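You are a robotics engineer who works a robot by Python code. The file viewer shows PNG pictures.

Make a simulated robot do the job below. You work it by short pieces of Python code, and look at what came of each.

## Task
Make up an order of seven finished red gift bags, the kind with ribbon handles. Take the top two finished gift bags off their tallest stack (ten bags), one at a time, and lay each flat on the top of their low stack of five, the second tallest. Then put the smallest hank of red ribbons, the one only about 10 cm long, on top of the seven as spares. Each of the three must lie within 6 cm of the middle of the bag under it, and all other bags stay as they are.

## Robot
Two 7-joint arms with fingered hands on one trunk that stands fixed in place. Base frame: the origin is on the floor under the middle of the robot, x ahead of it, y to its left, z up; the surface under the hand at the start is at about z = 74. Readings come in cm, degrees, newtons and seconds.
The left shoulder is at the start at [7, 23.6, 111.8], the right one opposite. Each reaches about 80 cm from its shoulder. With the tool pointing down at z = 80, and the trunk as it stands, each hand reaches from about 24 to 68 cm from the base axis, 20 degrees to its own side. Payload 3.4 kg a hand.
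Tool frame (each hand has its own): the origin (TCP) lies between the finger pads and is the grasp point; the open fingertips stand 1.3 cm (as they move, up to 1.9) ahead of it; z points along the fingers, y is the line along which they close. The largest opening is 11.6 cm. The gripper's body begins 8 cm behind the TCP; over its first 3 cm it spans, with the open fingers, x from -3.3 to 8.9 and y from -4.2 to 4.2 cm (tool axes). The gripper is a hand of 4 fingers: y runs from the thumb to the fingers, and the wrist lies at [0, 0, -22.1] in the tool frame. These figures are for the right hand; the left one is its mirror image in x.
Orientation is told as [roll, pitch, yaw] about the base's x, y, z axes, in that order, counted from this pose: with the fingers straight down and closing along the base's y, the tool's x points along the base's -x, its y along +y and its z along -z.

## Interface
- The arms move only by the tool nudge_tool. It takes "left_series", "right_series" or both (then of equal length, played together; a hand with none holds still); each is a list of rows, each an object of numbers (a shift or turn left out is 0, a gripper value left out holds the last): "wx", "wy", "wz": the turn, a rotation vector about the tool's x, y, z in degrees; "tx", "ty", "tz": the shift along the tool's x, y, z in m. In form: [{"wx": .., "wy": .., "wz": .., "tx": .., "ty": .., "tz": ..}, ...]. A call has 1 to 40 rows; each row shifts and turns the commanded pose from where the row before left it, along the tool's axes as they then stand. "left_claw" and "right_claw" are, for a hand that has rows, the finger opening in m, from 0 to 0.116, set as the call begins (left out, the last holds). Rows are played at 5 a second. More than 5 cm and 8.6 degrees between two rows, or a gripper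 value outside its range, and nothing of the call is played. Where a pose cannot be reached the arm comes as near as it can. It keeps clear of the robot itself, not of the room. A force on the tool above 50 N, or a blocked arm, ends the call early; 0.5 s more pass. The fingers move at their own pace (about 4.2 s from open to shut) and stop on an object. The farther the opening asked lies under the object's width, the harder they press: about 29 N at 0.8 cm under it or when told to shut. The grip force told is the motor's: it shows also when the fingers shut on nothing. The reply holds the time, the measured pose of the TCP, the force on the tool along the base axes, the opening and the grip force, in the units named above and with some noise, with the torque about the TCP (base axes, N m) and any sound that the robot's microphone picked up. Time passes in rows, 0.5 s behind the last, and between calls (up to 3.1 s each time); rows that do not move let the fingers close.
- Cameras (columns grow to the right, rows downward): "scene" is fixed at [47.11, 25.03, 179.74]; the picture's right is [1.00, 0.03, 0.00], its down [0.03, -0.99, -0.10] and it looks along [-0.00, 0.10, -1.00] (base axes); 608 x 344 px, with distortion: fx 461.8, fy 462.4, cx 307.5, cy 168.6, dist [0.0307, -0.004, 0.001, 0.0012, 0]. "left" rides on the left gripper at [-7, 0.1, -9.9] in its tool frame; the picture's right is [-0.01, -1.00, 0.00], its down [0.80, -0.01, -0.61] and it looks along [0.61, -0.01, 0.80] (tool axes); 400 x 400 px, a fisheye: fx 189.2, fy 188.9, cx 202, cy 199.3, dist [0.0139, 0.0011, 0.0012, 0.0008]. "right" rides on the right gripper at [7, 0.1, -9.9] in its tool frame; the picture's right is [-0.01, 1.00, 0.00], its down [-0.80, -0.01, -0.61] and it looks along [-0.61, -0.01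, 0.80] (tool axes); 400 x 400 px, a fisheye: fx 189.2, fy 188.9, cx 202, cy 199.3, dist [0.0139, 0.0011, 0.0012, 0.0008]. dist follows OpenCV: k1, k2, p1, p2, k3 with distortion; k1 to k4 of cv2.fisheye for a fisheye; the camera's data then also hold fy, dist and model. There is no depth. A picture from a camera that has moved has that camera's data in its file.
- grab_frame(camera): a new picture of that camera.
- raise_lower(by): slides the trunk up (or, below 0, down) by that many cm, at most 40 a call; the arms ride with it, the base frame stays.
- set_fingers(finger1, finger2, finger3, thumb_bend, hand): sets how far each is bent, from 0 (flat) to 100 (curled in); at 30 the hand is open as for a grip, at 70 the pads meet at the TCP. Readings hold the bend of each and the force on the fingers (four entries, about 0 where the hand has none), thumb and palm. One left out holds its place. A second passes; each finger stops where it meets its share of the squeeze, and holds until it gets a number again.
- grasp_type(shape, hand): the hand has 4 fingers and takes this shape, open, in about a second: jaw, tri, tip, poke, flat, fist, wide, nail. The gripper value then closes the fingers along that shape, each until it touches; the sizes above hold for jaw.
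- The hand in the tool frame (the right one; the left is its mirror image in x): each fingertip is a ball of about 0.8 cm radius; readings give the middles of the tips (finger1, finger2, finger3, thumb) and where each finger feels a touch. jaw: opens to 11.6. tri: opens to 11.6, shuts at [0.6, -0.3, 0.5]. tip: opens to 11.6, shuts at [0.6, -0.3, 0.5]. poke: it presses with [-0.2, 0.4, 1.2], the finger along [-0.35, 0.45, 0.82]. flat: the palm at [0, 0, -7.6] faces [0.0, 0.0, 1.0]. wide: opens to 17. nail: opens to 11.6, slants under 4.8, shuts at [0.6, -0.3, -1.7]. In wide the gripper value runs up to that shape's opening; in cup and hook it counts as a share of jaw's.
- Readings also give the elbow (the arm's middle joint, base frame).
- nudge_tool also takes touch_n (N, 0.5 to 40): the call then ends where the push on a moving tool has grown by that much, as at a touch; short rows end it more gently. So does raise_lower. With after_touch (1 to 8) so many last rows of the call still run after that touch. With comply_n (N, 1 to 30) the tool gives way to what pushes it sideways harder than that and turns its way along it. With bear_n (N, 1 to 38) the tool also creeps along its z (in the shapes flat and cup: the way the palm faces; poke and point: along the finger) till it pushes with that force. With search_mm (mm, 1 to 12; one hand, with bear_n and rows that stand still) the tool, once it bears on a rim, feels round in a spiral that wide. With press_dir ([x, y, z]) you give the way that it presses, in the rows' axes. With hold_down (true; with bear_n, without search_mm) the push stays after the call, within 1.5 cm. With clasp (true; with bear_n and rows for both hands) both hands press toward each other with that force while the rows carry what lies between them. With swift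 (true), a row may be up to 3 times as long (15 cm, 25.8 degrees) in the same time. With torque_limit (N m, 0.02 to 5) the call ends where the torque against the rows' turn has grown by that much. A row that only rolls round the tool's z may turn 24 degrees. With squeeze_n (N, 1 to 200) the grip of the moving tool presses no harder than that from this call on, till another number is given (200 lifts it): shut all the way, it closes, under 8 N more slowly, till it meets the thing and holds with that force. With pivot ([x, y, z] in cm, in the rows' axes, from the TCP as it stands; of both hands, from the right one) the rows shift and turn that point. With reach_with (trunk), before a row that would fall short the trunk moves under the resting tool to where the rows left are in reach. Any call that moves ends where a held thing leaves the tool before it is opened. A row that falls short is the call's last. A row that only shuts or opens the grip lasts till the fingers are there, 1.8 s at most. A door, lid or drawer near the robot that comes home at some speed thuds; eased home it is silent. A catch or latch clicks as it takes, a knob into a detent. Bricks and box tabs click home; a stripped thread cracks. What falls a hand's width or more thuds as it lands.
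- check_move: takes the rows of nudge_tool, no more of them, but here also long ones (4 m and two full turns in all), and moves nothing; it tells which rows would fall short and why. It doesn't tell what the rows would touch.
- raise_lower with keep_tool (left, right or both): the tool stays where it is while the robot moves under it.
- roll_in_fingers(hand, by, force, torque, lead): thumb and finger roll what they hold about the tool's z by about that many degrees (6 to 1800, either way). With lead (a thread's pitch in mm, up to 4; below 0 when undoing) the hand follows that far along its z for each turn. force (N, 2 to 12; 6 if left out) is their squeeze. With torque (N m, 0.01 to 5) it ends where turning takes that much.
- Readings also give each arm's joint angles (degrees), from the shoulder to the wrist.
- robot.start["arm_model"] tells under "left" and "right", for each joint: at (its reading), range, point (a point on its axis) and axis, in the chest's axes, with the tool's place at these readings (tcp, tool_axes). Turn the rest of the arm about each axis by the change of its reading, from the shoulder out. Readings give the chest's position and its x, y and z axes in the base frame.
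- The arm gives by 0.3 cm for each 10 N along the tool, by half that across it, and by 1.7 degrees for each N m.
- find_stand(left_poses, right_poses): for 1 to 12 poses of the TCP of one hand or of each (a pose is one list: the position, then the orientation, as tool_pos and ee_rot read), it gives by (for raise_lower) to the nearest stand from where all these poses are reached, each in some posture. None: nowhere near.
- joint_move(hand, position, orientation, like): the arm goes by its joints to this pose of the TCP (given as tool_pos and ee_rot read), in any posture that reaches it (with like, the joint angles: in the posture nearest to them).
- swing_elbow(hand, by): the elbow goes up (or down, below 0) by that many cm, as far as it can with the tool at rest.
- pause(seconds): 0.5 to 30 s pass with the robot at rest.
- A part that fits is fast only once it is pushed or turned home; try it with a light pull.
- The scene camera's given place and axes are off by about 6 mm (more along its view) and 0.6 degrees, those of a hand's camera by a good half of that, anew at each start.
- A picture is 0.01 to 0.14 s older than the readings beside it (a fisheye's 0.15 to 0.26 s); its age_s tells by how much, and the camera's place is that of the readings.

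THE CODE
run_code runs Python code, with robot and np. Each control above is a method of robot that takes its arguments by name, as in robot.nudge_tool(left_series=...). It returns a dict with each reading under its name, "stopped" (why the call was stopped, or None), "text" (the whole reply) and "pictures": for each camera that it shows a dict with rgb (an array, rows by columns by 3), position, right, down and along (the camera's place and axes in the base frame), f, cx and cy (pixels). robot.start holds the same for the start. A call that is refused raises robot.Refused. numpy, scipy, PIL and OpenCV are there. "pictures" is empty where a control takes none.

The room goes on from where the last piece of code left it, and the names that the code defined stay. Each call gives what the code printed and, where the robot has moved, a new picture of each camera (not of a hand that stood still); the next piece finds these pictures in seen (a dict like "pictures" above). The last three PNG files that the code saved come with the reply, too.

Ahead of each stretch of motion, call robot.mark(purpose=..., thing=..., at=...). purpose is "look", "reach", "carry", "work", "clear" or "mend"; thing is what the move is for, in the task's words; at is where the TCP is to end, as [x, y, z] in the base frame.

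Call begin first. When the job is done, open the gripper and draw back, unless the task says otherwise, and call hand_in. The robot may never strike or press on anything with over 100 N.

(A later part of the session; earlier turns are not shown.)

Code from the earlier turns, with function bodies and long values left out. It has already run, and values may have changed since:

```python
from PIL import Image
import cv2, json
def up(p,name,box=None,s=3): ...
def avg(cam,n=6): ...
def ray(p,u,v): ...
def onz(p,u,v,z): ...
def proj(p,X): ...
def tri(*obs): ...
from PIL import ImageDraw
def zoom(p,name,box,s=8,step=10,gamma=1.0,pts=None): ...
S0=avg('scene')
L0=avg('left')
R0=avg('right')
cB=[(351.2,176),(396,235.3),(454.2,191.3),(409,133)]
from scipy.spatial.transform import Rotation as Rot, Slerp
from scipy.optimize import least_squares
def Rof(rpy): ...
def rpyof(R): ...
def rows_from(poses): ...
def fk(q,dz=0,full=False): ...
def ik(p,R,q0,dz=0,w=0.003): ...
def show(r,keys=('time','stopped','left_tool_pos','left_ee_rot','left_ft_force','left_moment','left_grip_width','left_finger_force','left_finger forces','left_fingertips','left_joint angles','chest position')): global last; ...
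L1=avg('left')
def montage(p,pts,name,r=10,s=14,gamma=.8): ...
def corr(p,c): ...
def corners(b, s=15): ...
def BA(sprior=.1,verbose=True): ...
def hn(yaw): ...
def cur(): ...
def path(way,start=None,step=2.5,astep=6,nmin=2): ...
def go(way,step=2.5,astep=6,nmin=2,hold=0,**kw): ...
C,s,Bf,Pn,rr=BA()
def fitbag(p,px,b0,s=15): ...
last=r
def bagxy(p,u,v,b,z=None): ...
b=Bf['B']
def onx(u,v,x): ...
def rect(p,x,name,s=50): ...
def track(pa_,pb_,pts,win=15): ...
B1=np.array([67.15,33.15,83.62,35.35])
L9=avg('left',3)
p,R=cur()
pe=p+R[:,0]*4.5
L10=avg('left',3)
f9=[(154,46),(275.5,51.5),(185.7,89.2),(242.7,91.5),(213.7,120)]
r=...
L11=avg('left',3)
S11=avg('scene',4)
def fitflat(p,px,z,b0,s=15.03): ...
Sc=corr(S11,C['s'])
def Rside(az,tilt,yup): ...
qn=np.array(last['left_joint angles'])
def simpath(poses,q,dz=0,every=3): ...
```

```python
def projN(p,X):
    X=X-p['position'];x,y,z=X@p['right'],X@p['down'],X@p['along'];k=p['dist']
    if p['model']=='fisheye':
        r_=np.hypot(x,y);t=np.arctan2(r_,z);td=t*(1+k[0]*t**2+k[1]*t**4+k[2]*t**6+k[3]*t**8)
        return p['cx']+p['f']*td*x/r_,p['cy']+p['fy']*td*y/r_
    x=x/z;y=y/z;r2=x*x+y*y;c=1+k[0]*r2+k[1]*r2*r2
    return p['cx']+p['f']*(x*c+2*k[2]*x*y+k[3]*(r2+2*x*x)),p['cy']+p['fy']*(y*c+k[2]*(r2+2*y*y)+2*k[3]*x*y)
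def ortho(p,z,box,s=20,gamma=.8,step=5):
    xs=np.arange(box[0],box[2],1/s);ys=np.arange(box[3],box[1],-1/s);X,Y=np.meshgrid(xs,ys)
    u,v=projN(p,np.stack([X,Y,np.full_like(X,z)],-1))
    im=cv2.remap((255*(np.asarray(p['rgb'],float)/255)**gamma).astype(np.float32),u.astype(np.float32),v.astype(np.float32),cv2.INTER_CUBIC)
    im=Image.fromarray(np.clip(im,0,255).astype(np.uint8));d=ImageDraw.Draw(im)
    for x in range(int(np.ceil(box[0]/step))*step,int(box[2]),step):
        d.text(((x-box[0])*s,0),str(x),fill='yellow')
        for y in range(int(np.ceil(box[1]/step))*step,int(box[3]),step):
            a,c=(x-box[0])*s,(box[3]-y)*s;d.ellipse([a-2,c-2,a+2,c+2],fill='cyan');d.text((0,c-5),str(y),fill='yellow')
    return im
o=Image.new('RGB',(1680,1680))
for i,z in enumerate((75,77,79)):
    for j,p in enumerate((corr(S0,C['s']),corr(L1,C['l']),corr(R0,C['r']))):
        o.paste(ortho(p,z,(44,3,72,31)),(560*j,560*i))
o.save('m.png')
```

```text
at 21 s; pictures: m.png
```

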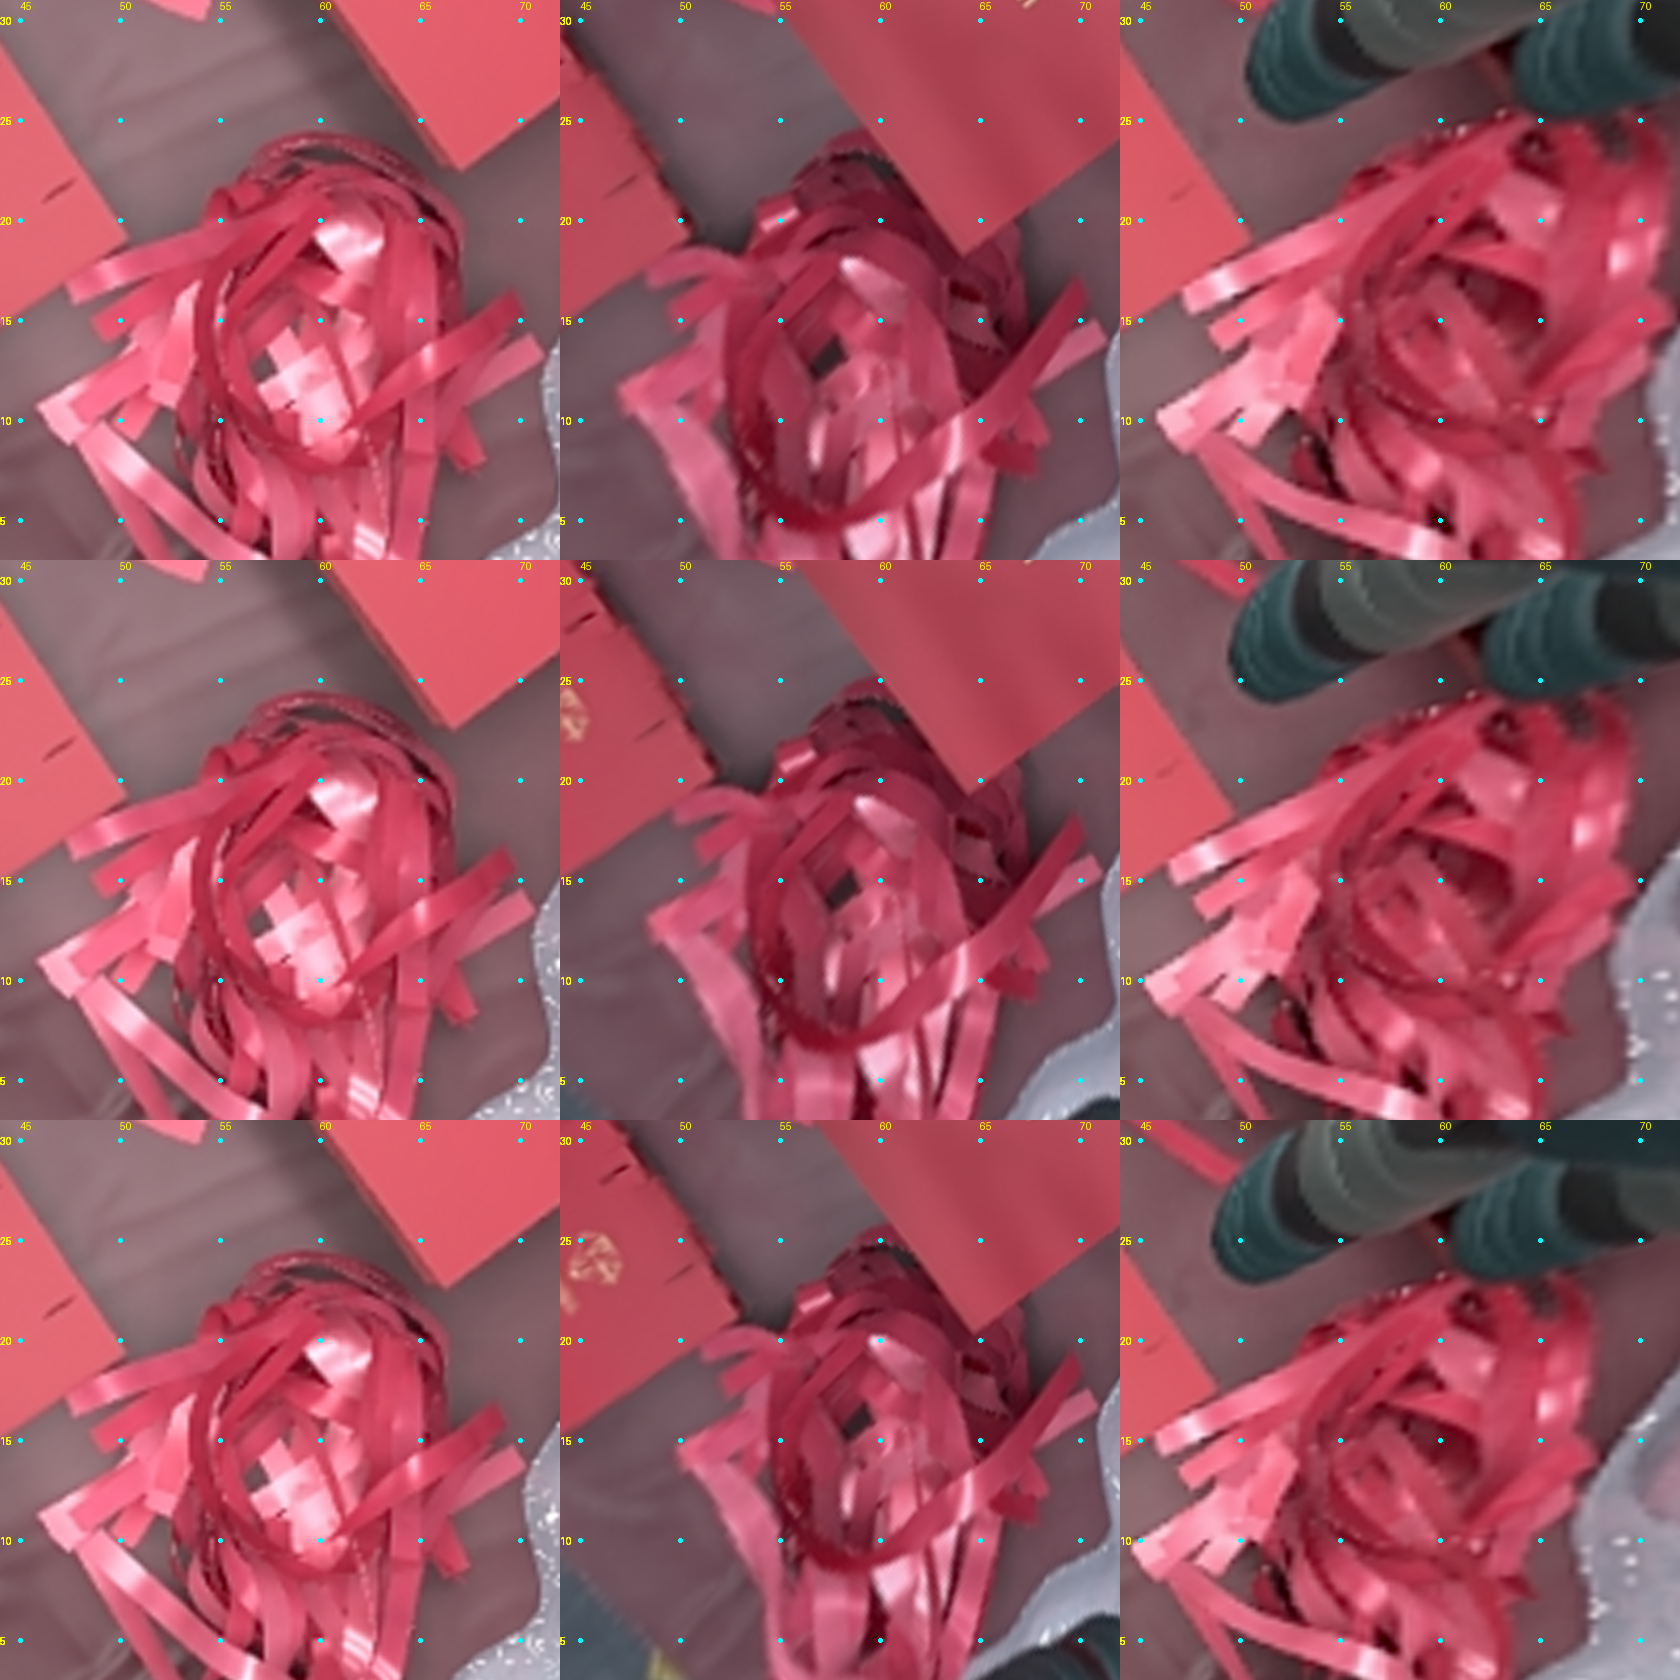

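```python
def curR(): return np.array(last['right_tool_pos']),Rof(last['right_ee_rot'])
def mid(Ra_,Rb_,t): return rpyof(Slerp([0,1],Rot.from_matrix([Ra_,Rb_]))(t).as_matrix())
T1=np.array([64.01,30.38,83.75,33.05]);h1,n1=hn(T1[3]);e1=T1[:3]-7.5*h1-[0,0,.43]
Rg=Rside(33.5,10,1);p,R=cur()
way=[(p+[-.1,0,1.5],rpyof(R)),(p+[-2,-1,4.3],mid(R,Rg,.25)),(e1-4.5*h1+[0,0,5],mid(R,Rg,.65)),(e1-4.6*h1+[0,0,1],mid(R,Rg,.92)),(e1-3.6*h1,rpyof(Rg))]
ps=path(way,step=1.6,astep=7.5)
pr,Rr=curR();psr=path([([44,-16,104],rpyof(Rr))],start=(pr,Rr),step=2.2)
rl=rows_from(ps);rr_=rows_from(psr);print(len(rl),len(rr_));rr_+=[{'tx':0.0}]*(len(rl)-len(rr_))
print(robot.check_move(left_series=rl,right_series=rr_)['text'])
def boxdist(X,b_,zlo):
    h,n=hn(b_[3]);d=X-b_[:3];return np.linalg.norm([max(abs(d@h)-7.5,0),max(abs(d@n)-7.5,0),max(d[2],zlo-X[2],0)])
for i,(p_,R_) in enumerate(ps):
    w=max(3,11.8-2.7*.2*i);y=w/2+.8;z=1.07-7.7+np.sqrt(7.7**2-(y-3.7)**2)
    T=[p_+R_@np.array([a,k*y,z]) for a in(-1.9,1.9) for k in(-1,1)]+[p_+R_@np.array([a,k*(4.3+y*.25),-3.5]) for a in(-1.9,1.9) for k in(-1,1)]
    print(i,p_.round(1),round(min(boxdist(X,T1,74) for X in T)-.85,2),round(min(X[2] for X in T),1),round(np.linalg.norm([rl[min(i,len(rl)-1)][k] for k in('wx','wy','wz')]),1))
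```

```text
22 13
every row is in reach
left fingertips at the last pose, as now bent (base frame): [[56.9, 23.7, 89.7], [54.8, 26.9, 89.7], [52.9, 25.6, 76.5], [55.0, 22.4, 76.5]]
right fingertips at the last pose, as now bent (base frame): [[42.0, -9.5, 103.6], [45.8, -9.5, 103.6], [45.8, -22.7, 103.6], [42.0, -22.7, 103.6]]
0 [59.7 27.8 85. ] -0.06 84.5 0.0
1 [59.7 27.8 85.7] 0.47 85.1 0.0
2 [59.6 27.8 86.4] 1.1 85.7 3.4
3 [59.5 27.7 87. ] 1.4 86.0 4.9
4 [59.3 27.6 87.7] 1.67 86.3 5.5
5 [58.9 27.4 88.4] 2.02 86.5 6.0
6 [58.4 27.2 88.9] 2.42 86.7 6.4
7 [57.9 26.9 89.3] 2.75 86.7 6.7
8 [57.4 26.5 89.3] 2.67 86.4 7.0
9 [56.7 26.1 89.3] 2.46 86.0 7.2
10 [56.  25.5 89.1] 2.48 85.7 7.2
11 [55.2 24.9 89. ] 2.8 85.5 7.2
12 [54.6 24.3 88.8] 3.24 85.2 7.2
13 [54.1 24.  88.6] 3.57 85.1 7.0
14 [53.9 23.8 88.3] 3.64 84.9 6.7
15 [53.9 23.8 87.8] 3.46 84.6 6.4
16 [53.9 23.8 86.9] 3.23 83.8 6.0
17 [53.9 23.8 86. ] 3.14 82.5 5.5
18 [53.9 23.8 85.1] 3.18 81.4 4.9
19 [53.9 23.8 84.5] 3.17 80.6 4.3
20 [54.  23.9 84. ] 2.84 79.9 3.5
21 [54.4 24.1 83.6] 2.36 79.5 2.7
22 [54.7 24.3 83.3] 1.96 79.1 2.7
at 21 s; pictures: scene
```

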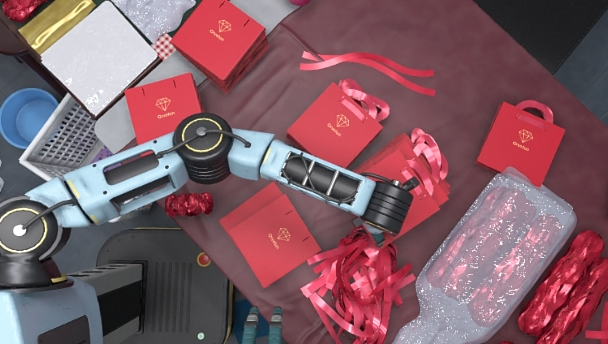

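```python
robot.mark(purpose='reach',thing='overhanging edge of the top finished gift bag',at=[float(x) for x in e1+1.2*h1])
r=robot.nudge_tool(left_series=rl,right_series=rr_,left_claw=0.028,squeeze_n=16);show(r)
L12=avg('left',4);S12=avg('scene',4);R12=avg('right',4)
zoom(corr(L12,C['l']),'l.png',(60,60,340,340),5,step=20,gamma=.7,pts=corners(T1,s)+corners([66.08,32.18,82.9,35.4],s)[:2])
zoom(S12,'s.png',(250,105,470,315),6)
zoom(R12,'r.png',(300,100,400,250),9,gamma=.7)
```

```text
time 26.5
stopped None
left_tool_pos [54.53, 24.39, 83.24]
left_ee_rot [79.9, -0.1, -56.5]
left_ft_force [-0.3, 0.5, 0.4]
left_moment [-0.01, 0.02, 0.0]
left_grip_width 2.73
left_finger_force 0.1
left_finger forces [0.1, 0.1, 0.0, 0.0, 0.0, 0.0]
left_fingertips [[-1.95, 2.16, 0.5], [1.95, 2.22, 0.46], [1.91, -2.2, 0.45], [-1.87, -2.25, 0.51]]
left_joint angles [78.6, 32.3, -123.8, 105.1, 0.8, -105.3, 130.5]
chest position [0.21, -0.05, 111.83]
at 27 s; pictures: scene, right, left, l.png, s.png, r.png
```

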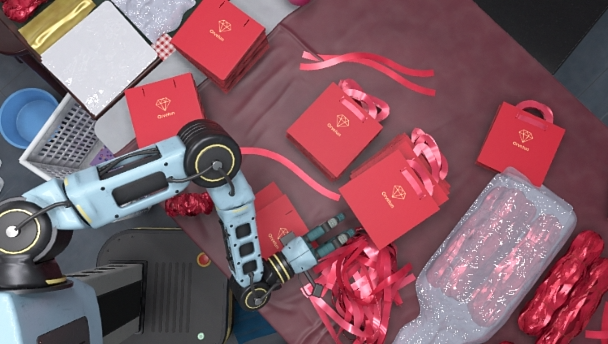

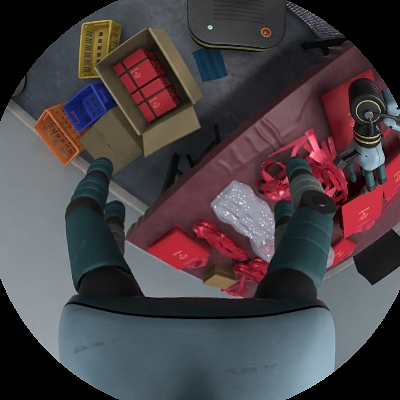

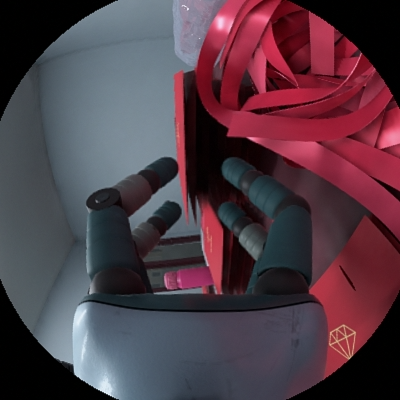

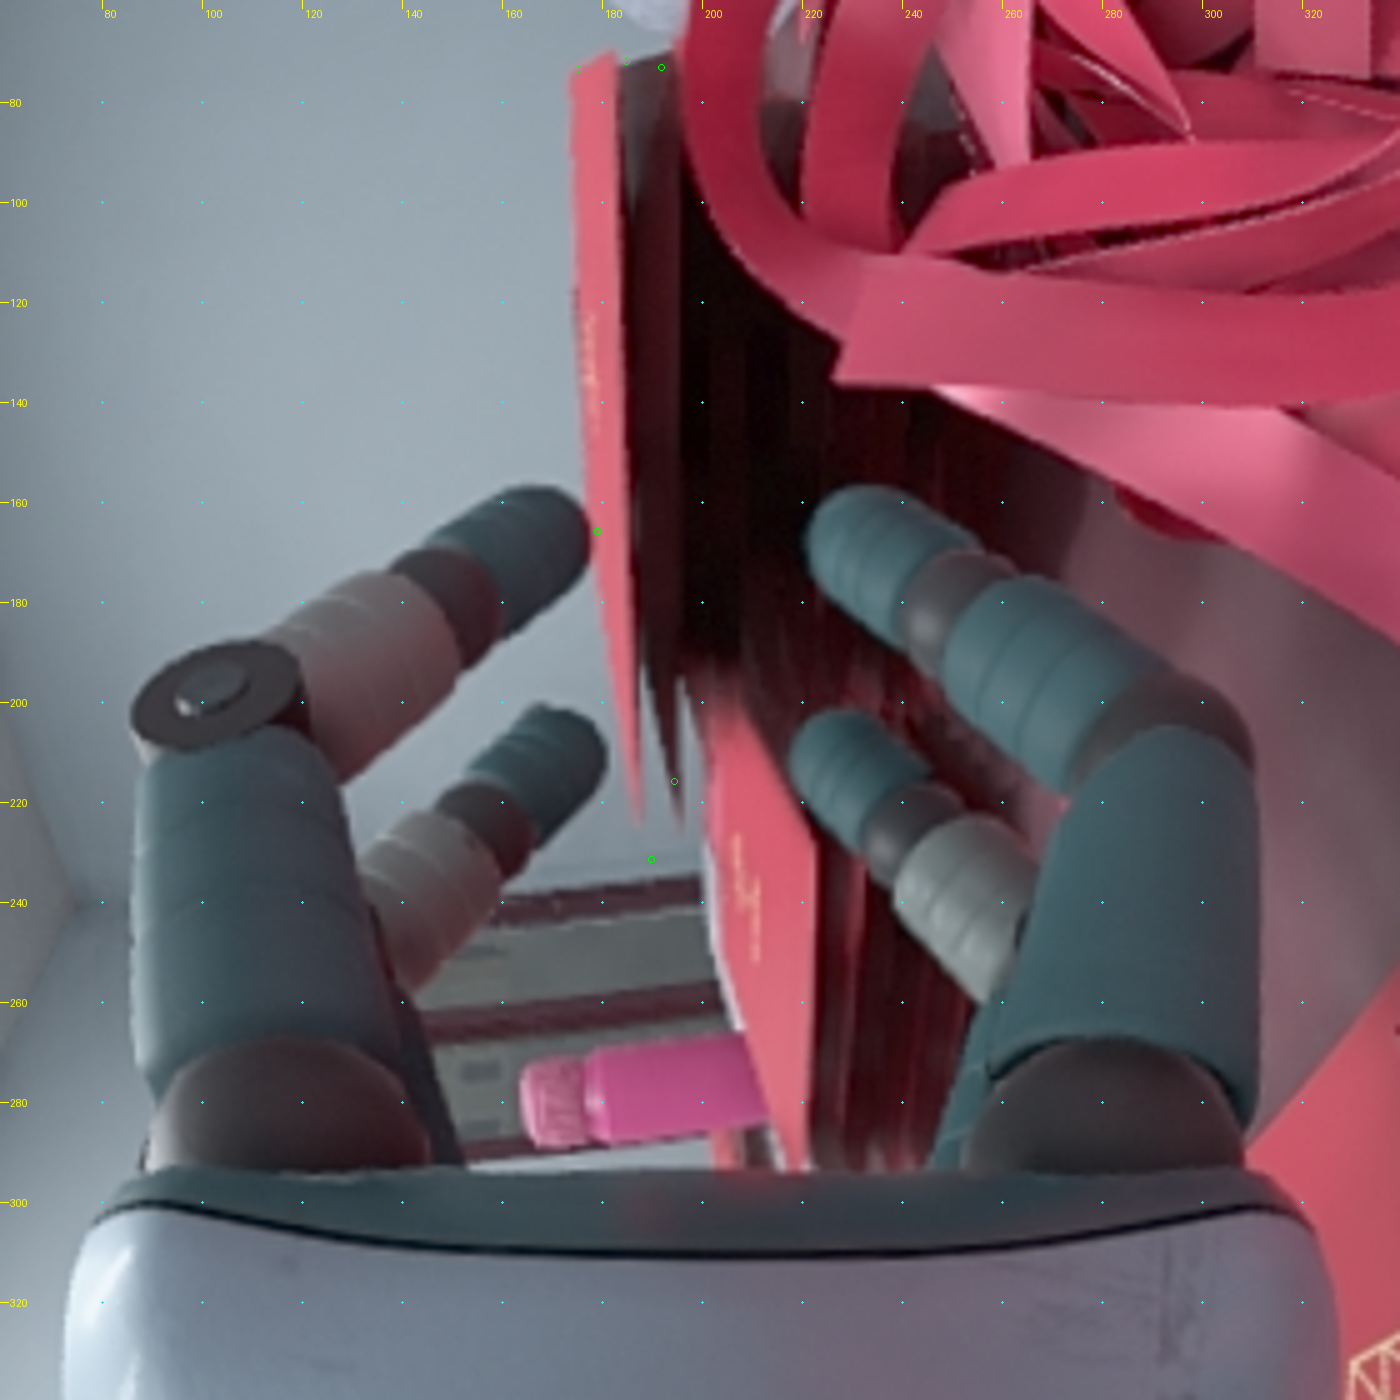

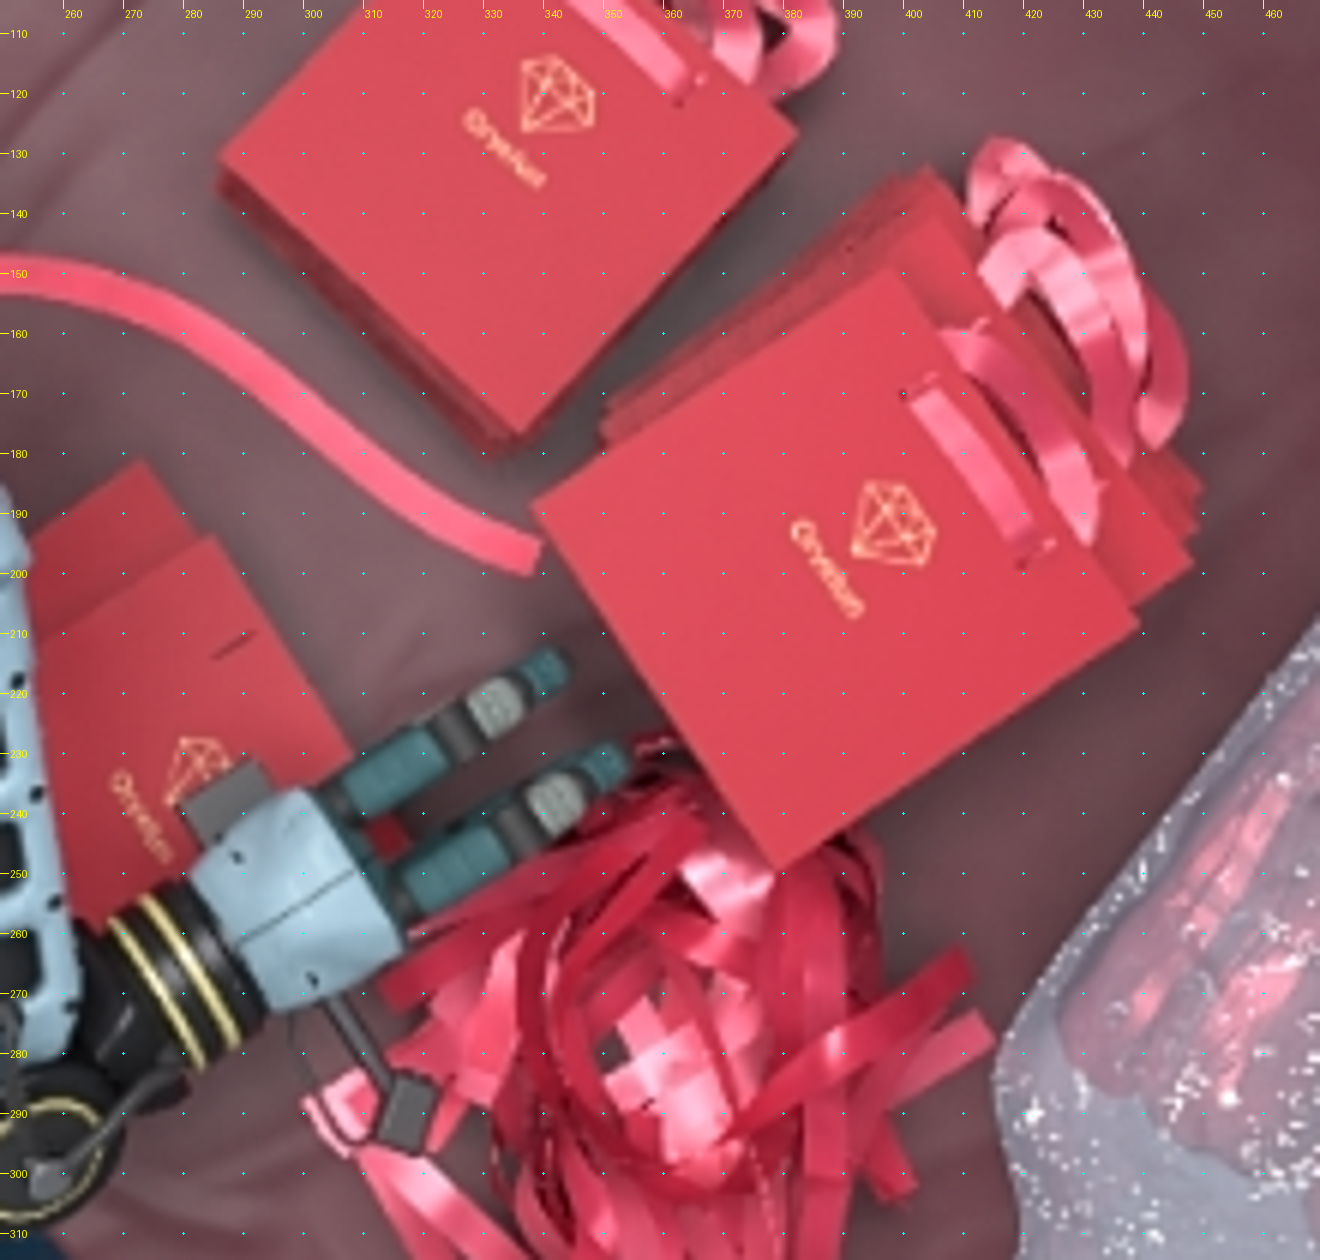

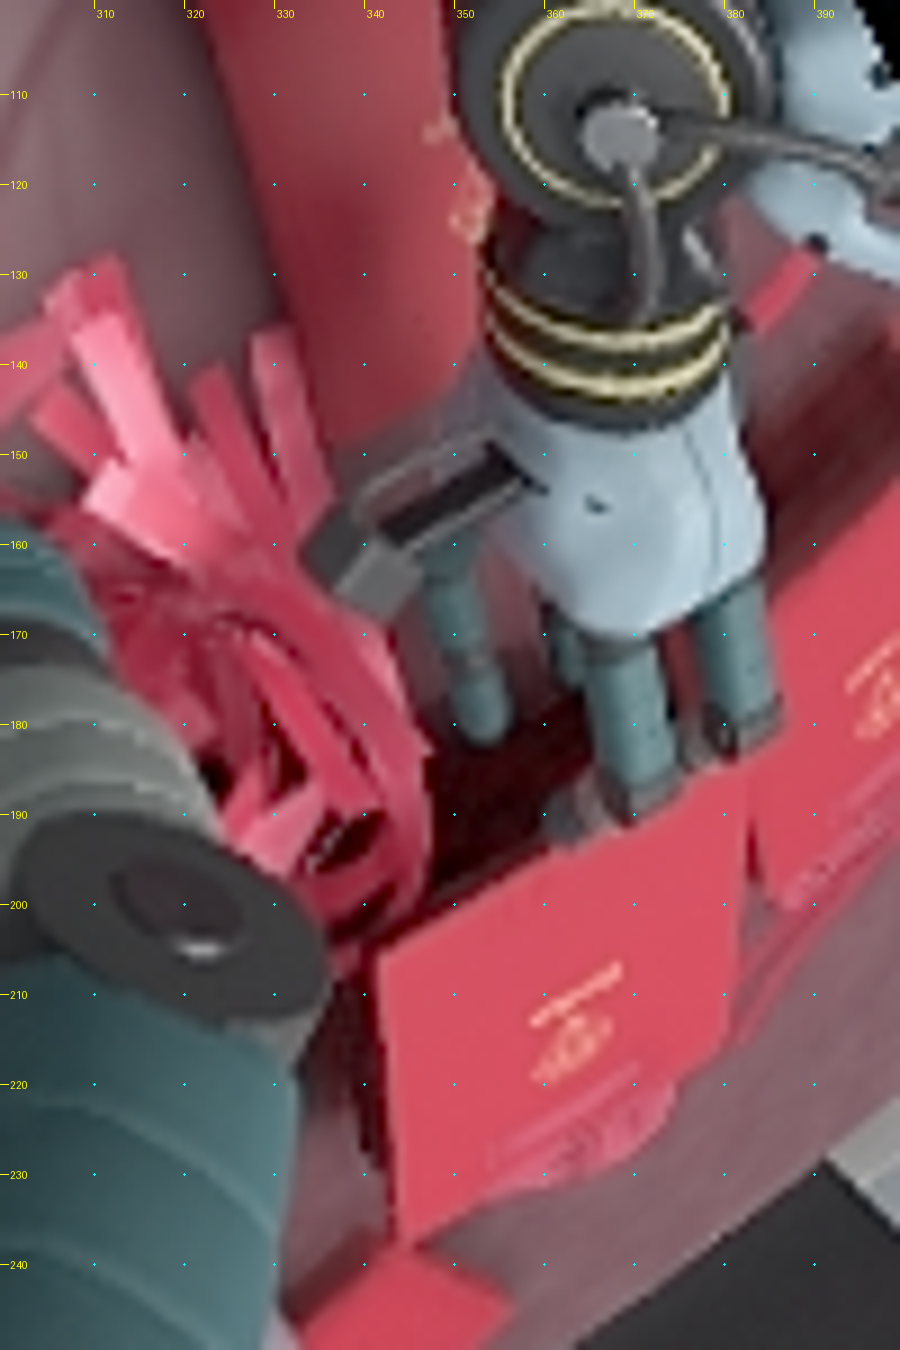

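```python
Lc=corr(L12,C['l']);Sc=corr(S12,C['s']);Rc=corr(R12,C['r'])
print(Lc['position'])
print('BR',tri((Lc,182.5,69.5),(Sc,379,249.3),(Rc,341.5,206)),tri((Lc,182.5,69.5),(Sc,379,249.3)))
print('BL',tri((Lc,188,227),(Sc,337.7,188.3),(Rc,382.5,184)),tri((Lc,188,227),(Sc,337.7,188.3)))
T1s=fitflat(Sc,[(337.7,188.3),(379,249.3),(439.7,208.3),(398.7,148.5)],83.6,B1);print(T1s)
o_,d_=ray(Lc,196,80);pts=[o_+d_*t for t in (4,6,8,10,12,14)];print(np.round(pts,1))
o_,d_=ray(Lc,227,135);pts2=[o_+d_*t for t in (4,6,8,10,12,14)];print(np.round(pts2,1))
o=Image.new('RGB',(1680,1680))
for i,(p,bx) in enumerate(((Sc,(295,215,415,335)),(Rc,(250,110,370,230)),(corr(R0,C['r']),(165,120,285,240)),(corr(L1,C['l']),(195,125,315,245)))):
    zoom(p,'t.jpg',bx,7,gamma=.7,pts=pts+pts2,step=20);o.paste(Image.open('t.jpg'),(840*(i%2),840*(i//2)))
o.save('m.png')
zoom(Lc,'l.png',(160,0,400,240),6,step=20,gamma=.6)
```

```text
[50.26538069 12.65647838 84.98935853]
BR (array([61.94, 19.82, 83.86]), [0.04, 0.05, 0.07]) (array([61.92, 19.85, 83.9 ]), [0.02, 0.02])
BL (array([53.98, 32.05, 84.06]), [0.16, 0.49, 0.53]) (array([53.74, 32.09, 83.89]), [0.24, 0.24])
(array([64.04, 30.22, 83.6 , 33.96]), array([ 0.3, -0.5,  0.2,  0.3,  0.1,  0.5, -0.7, -0.3]))
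[[53.5 14.9 84.4]
 [55.1 16.  84.1]
 [56.8 17.2 83.8]
 [58.4 18.3 83.5]
 [60.  19.4 83.3]
 [61.6 20.6 83. ]]
[[52.6 15.7 83.8]
 [53.8 17.2 83.2]
 [55.  18.7 82.6]
 [56.2 20.2 82.1]
 [57.4 21.7 81.5]
 [58.5 23.2 80.9]]
at 27 s; pictures: m.png, l.png
```

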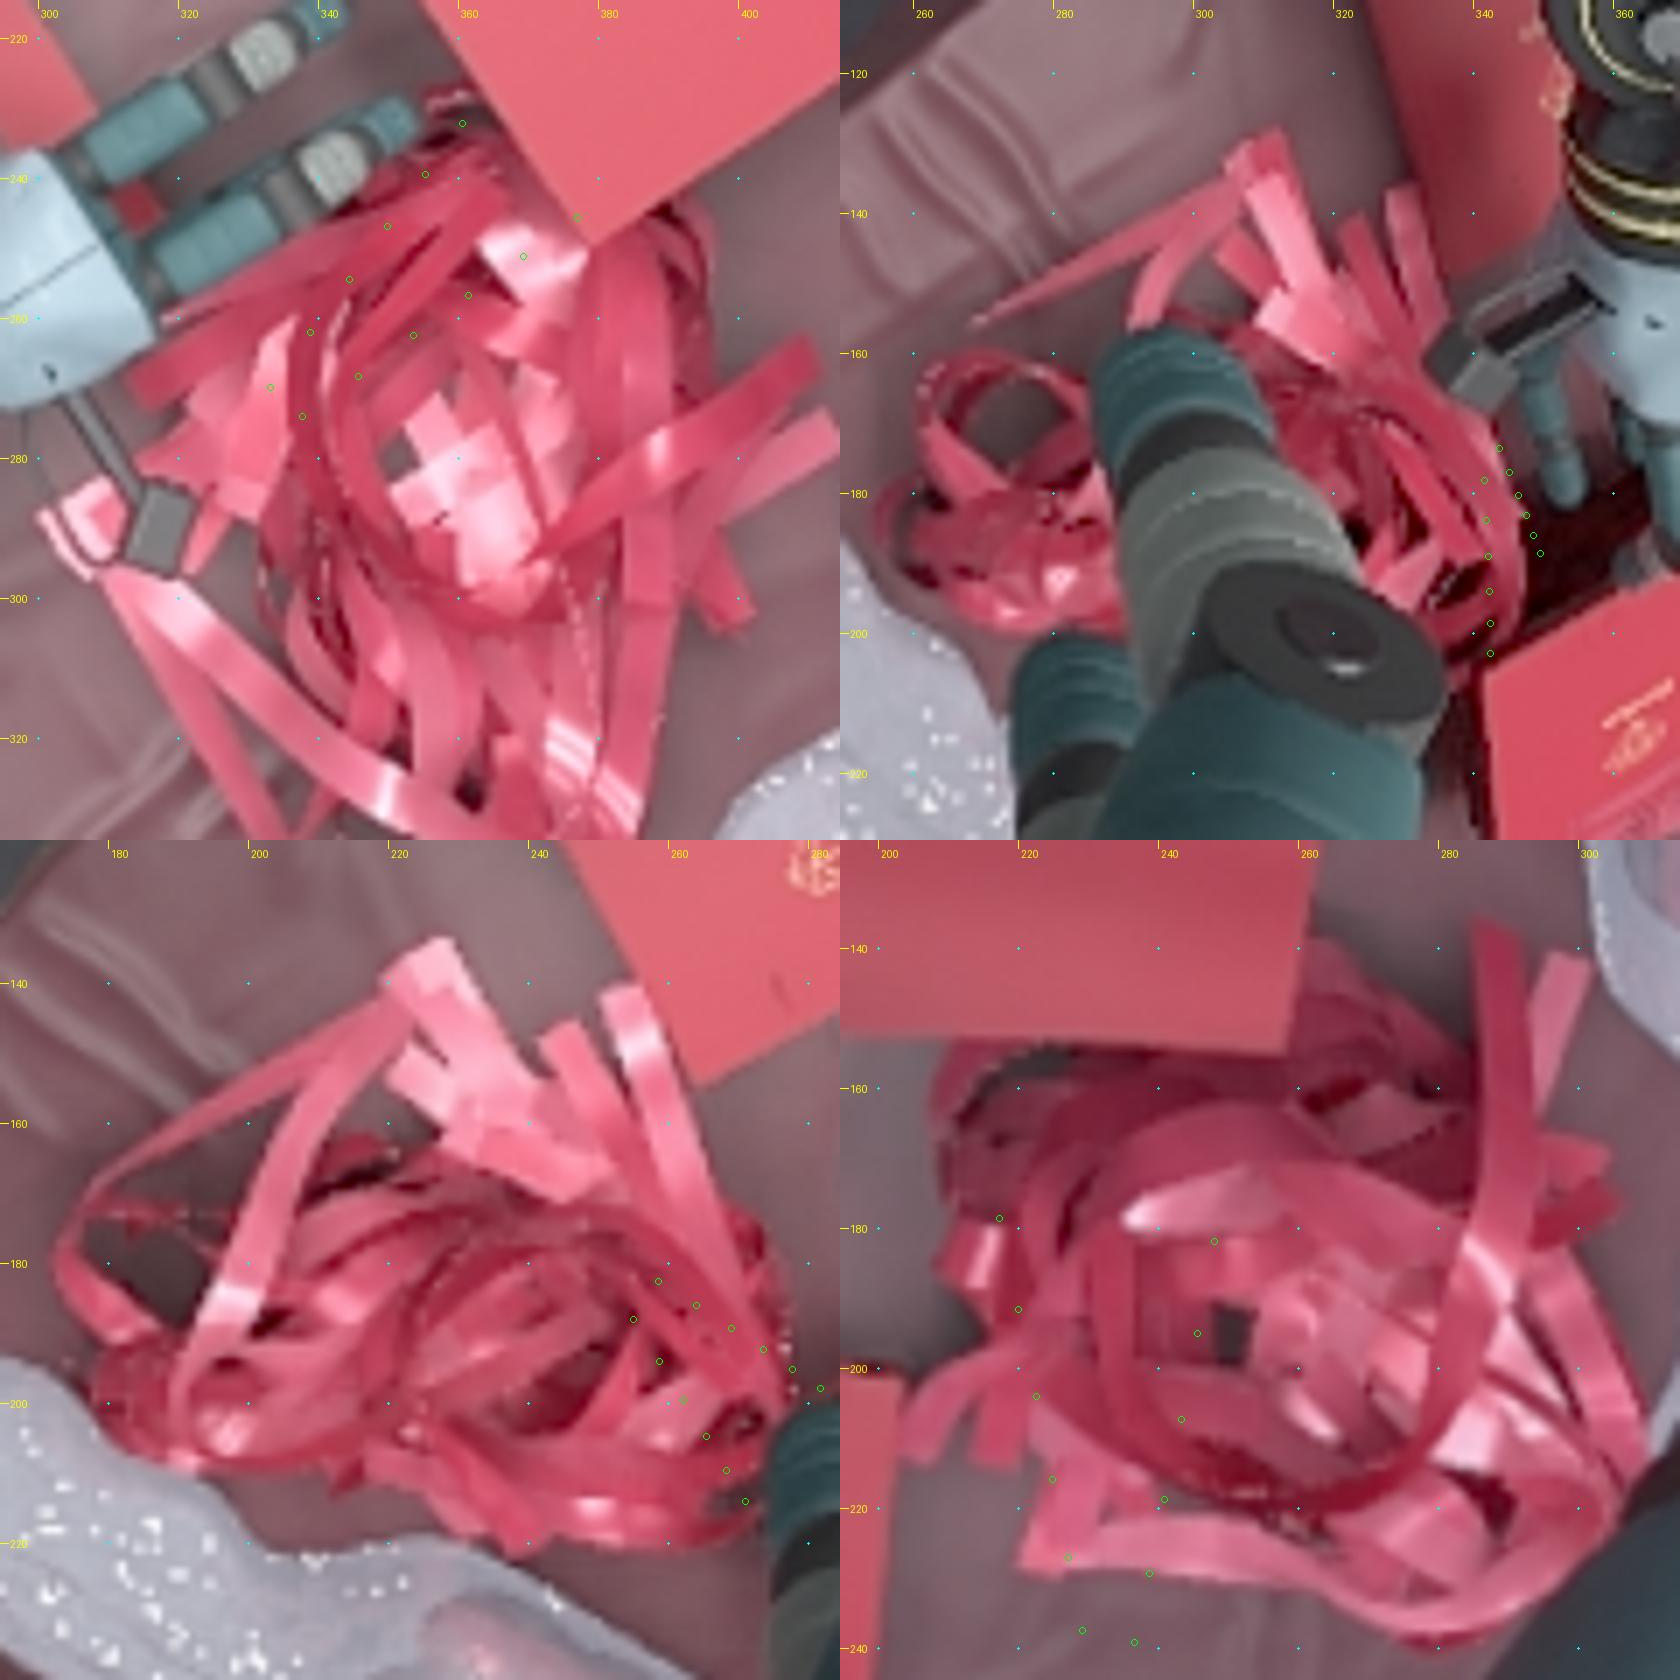

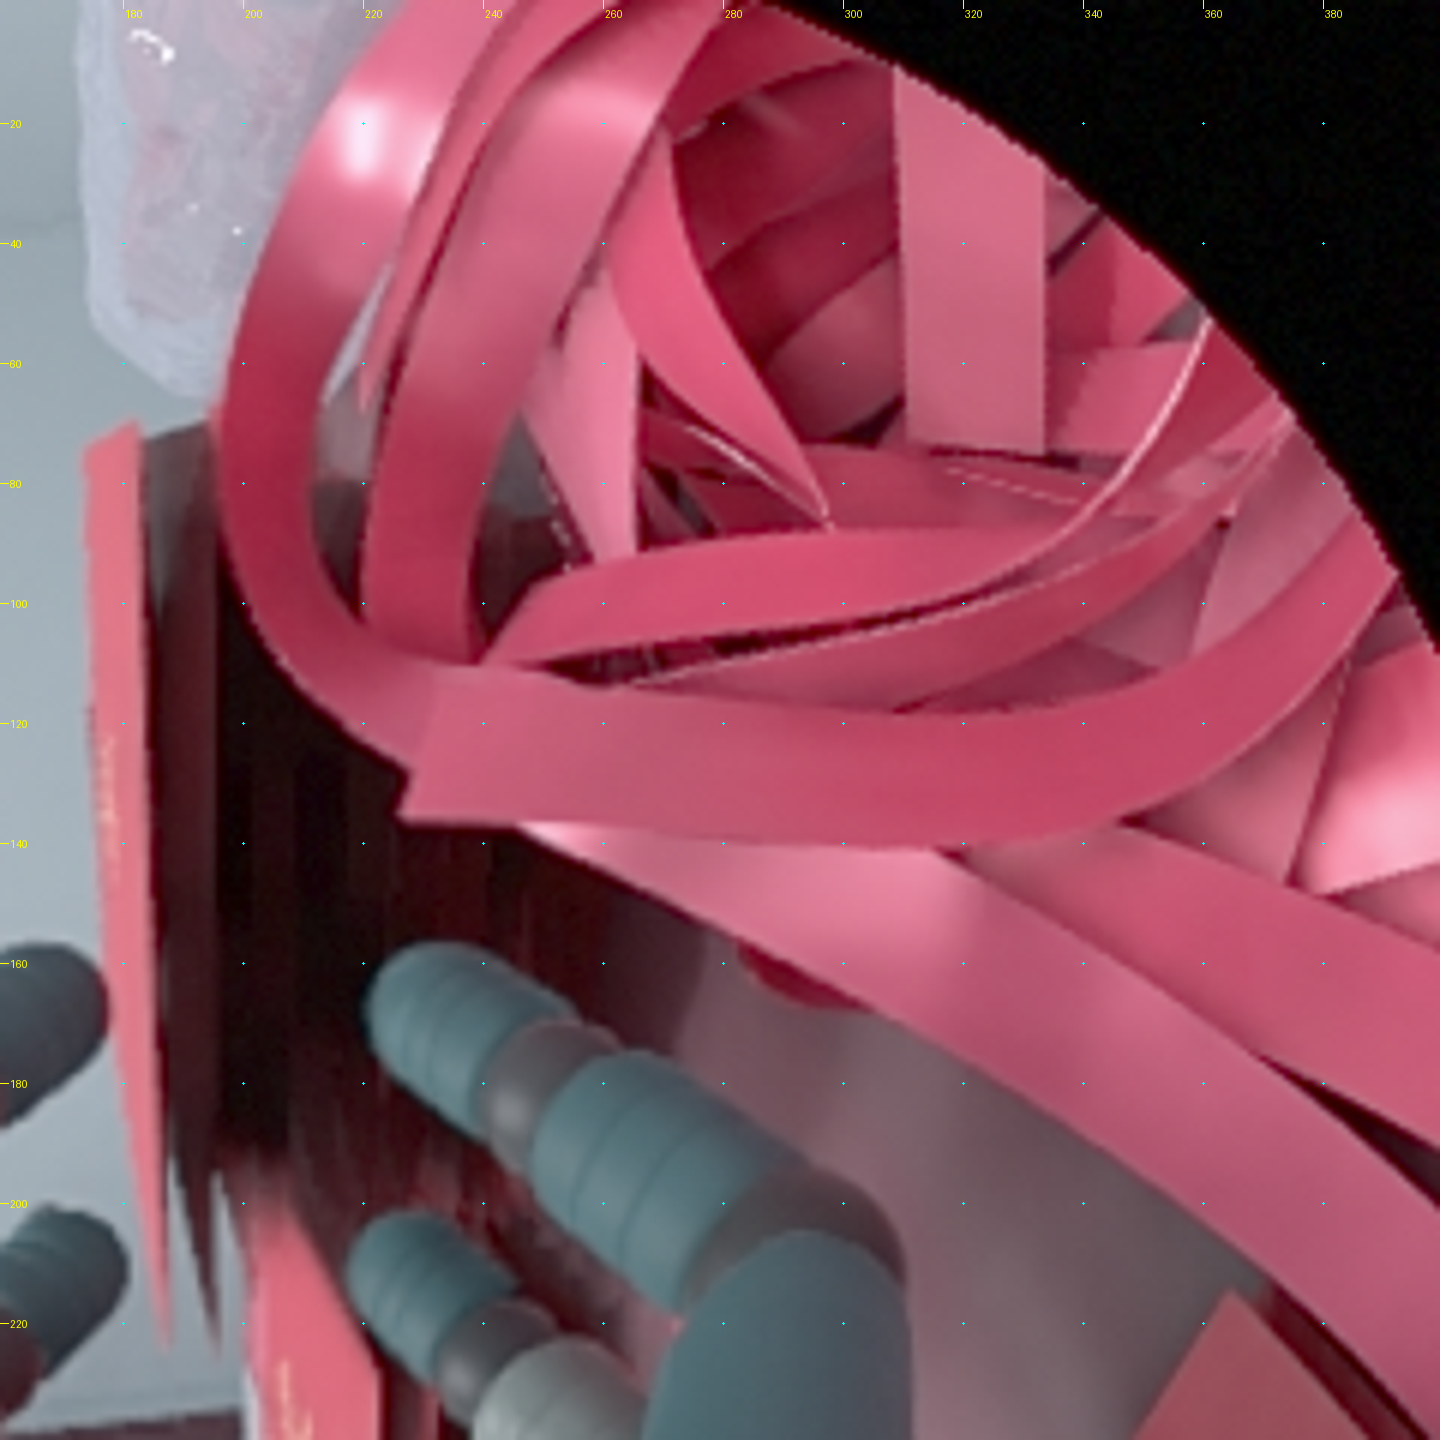

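```python
T1=np.array([63.99,30.2,83.88,33.9]);h1,n1=hn(T1[3]);e1=T1[:3]-7.5*h1-[0,0,.43]
Rg=Rside(33.9,10,1)
r=go([(e1+1.45*h1+.35*n1,rpyof(Rg))],step=1.1)
r=robot.nudge_tool(left_series=[{'tx':0.0}]*5,left_claw=0.0,squeeze_n=16);show(r);print(r.get('left_touch'),r.get('left_mean force'))
L13=avg('left',4)
zoom(corr(L13,C['l']),'l.png',(60,20,340,300),5,step=20,gamma=.6,pts=corners(T1,s)+corners([66.03,32.16,83.0,35.4],s)[:2])
```

```text
time 28.2
stopped None
left_tool_pos [58.94, 27.22, 83.48]
left_ee_rot [79.9, 0.0, -56.4]
left_ft_force [0.6, 0.4, -0.3]
left_moment [0.04, 0.01, 0.04]
left_grip_width 2.73
left_finger_force 0.0
left_finger forces [0.0, 0.0, 0.0, 0.0, 0.1, 0.2]
left_fingertips [[-1.95, 2.16, 0.5], [1.95, 2.22, 0.46], [1.91, -2.2, 0.45], [-1.87, -2.25, 0.51]]
left_joint angles [80.7, 33.9, -123.8, 98.1, 1.4, -96.2, 129.2]
chest position [0.18, -0.07, 111.71]
time 30.3
stopped None
left_tool_pos [58.93, 27.21, 83.43]
left_ee_rot [80.0, 0.0, -56.4]
left_ft_force [0.3, 0.2, -0.1]
left_moment [0.03, -0.08, 0.02]
left_grip_width 0.59
left_finger_force 15.7
left_finger forces [13.5, 12.9, 12.8, 0.1, 13.2, 0.0]
left_fingertips [[-1.92, 0.87, 0.31], [1.87, 0.85, 0.39], [1.9, -0.83, 0.29], [-1.89, -0.82, 0.31]]
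left_joint angles [80.6, 33.8, -123.9, 97.9, 1.3, -96.2, 129.3]
chest position [0.18, -0.08, 111.71]
[[-1.93, 0.37, 0.51], [1.81, 0.39, 0.46], [1.99, -0.27, 0.31], [-1.84, -0.29, 0.27]] [0.1, -0.05, 0.24]
at 30 s; pictures: scene, left, l.png
```

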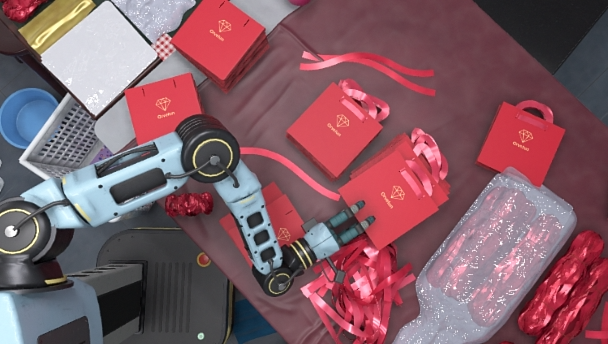

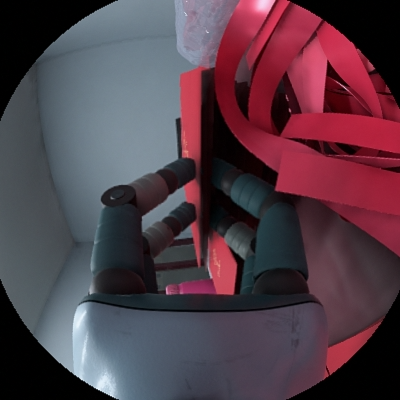

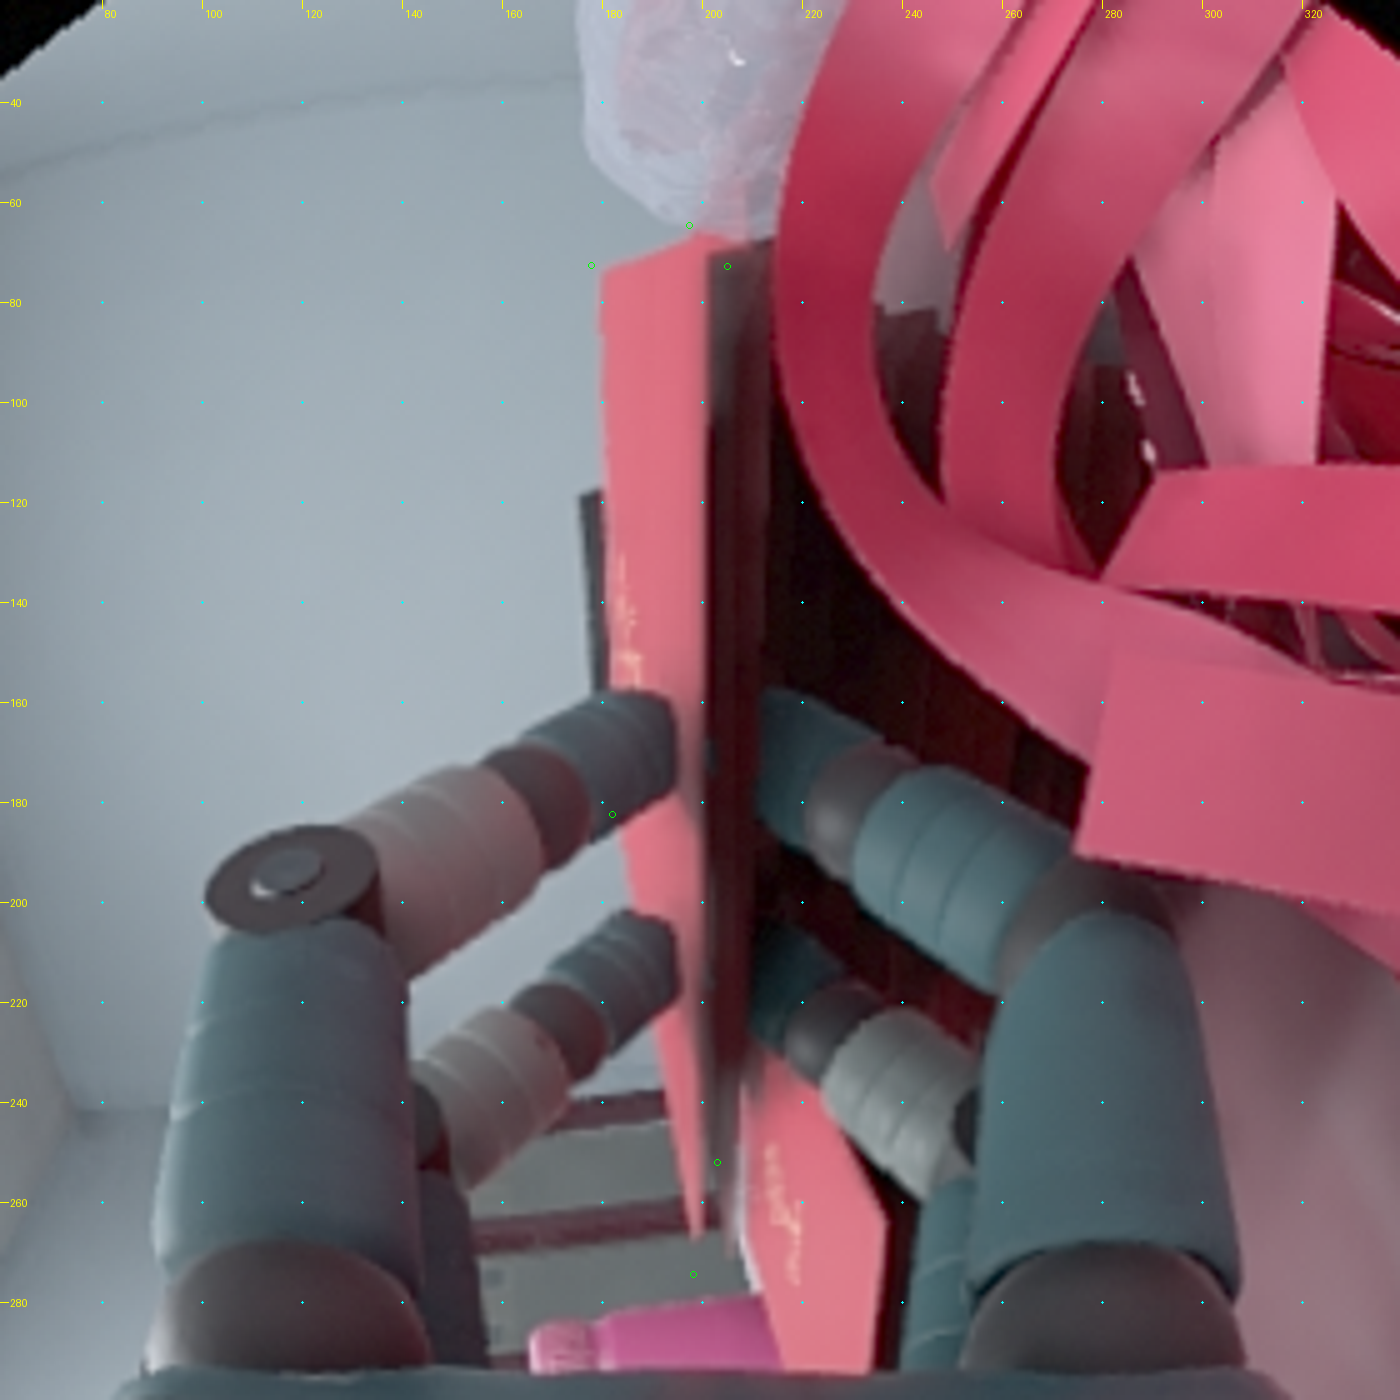

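```python
A0=np.array([53.02,45.56,79.6,47.6]);hA,nA=hn(A0[3]);eA=A0[:3]-7.5*hA+[0,0,.43]
robot.mark(purpose='carry',thing='first finished gift bag to the low stack of five',at=[float(x) for x in eA-1.4*hA])
p,R=cur()
r=go([(p+[-.3,0.1,3.0],rpyof(Rside(33.9,4,1)))],step=.9,astep=2);print(r.get('left_touch'))
L14=avg('left',4);S14=avg('scene',4)
zoom(corr(L14,C['l']),'l.png',(60,20,340,300),5,step=20,gamma=.6,pts=corners(A0,s)+corners([66.03,32.16,83.0,35.4],s))
zoom(S14,'s.png',(250,65,470,275),6)
```

```text
time 31.8
stopped None
left_tool_pos [58.52, 27.29, 86.48]
left_ee_rot [85.9, 0.0, -55.9]
left_ft_force [0.0, 1.2, -0.2]
left_moment [-0.01, -0.01, -0.02]
left_grip_width 0.63
left_finger_force 16.0
left_finger forces [13.5, 13.2, 13.2, 0.0, 13.5, 0.0]
left_fingertips [[-1.92, 0.87, 0.31], [1.87, 0.85, 0.39], [1.9, -0.83, 0.29], [-1.89, -0.82, 0.31]]
left_joint angles [82.5, 33.9, -125.3, 100.0, -1.9, -101.3, 129.2]
chest position [0.32, 0.02, 111.88]
[[-1.84, 0.36, 0.36], [1.87, 0.38, 0.36], [1.86, -0.38, 0.32], [-1.92, -0.22, 0.33]]
at 32 s; pictures: scene, left, l.png, s.png
```

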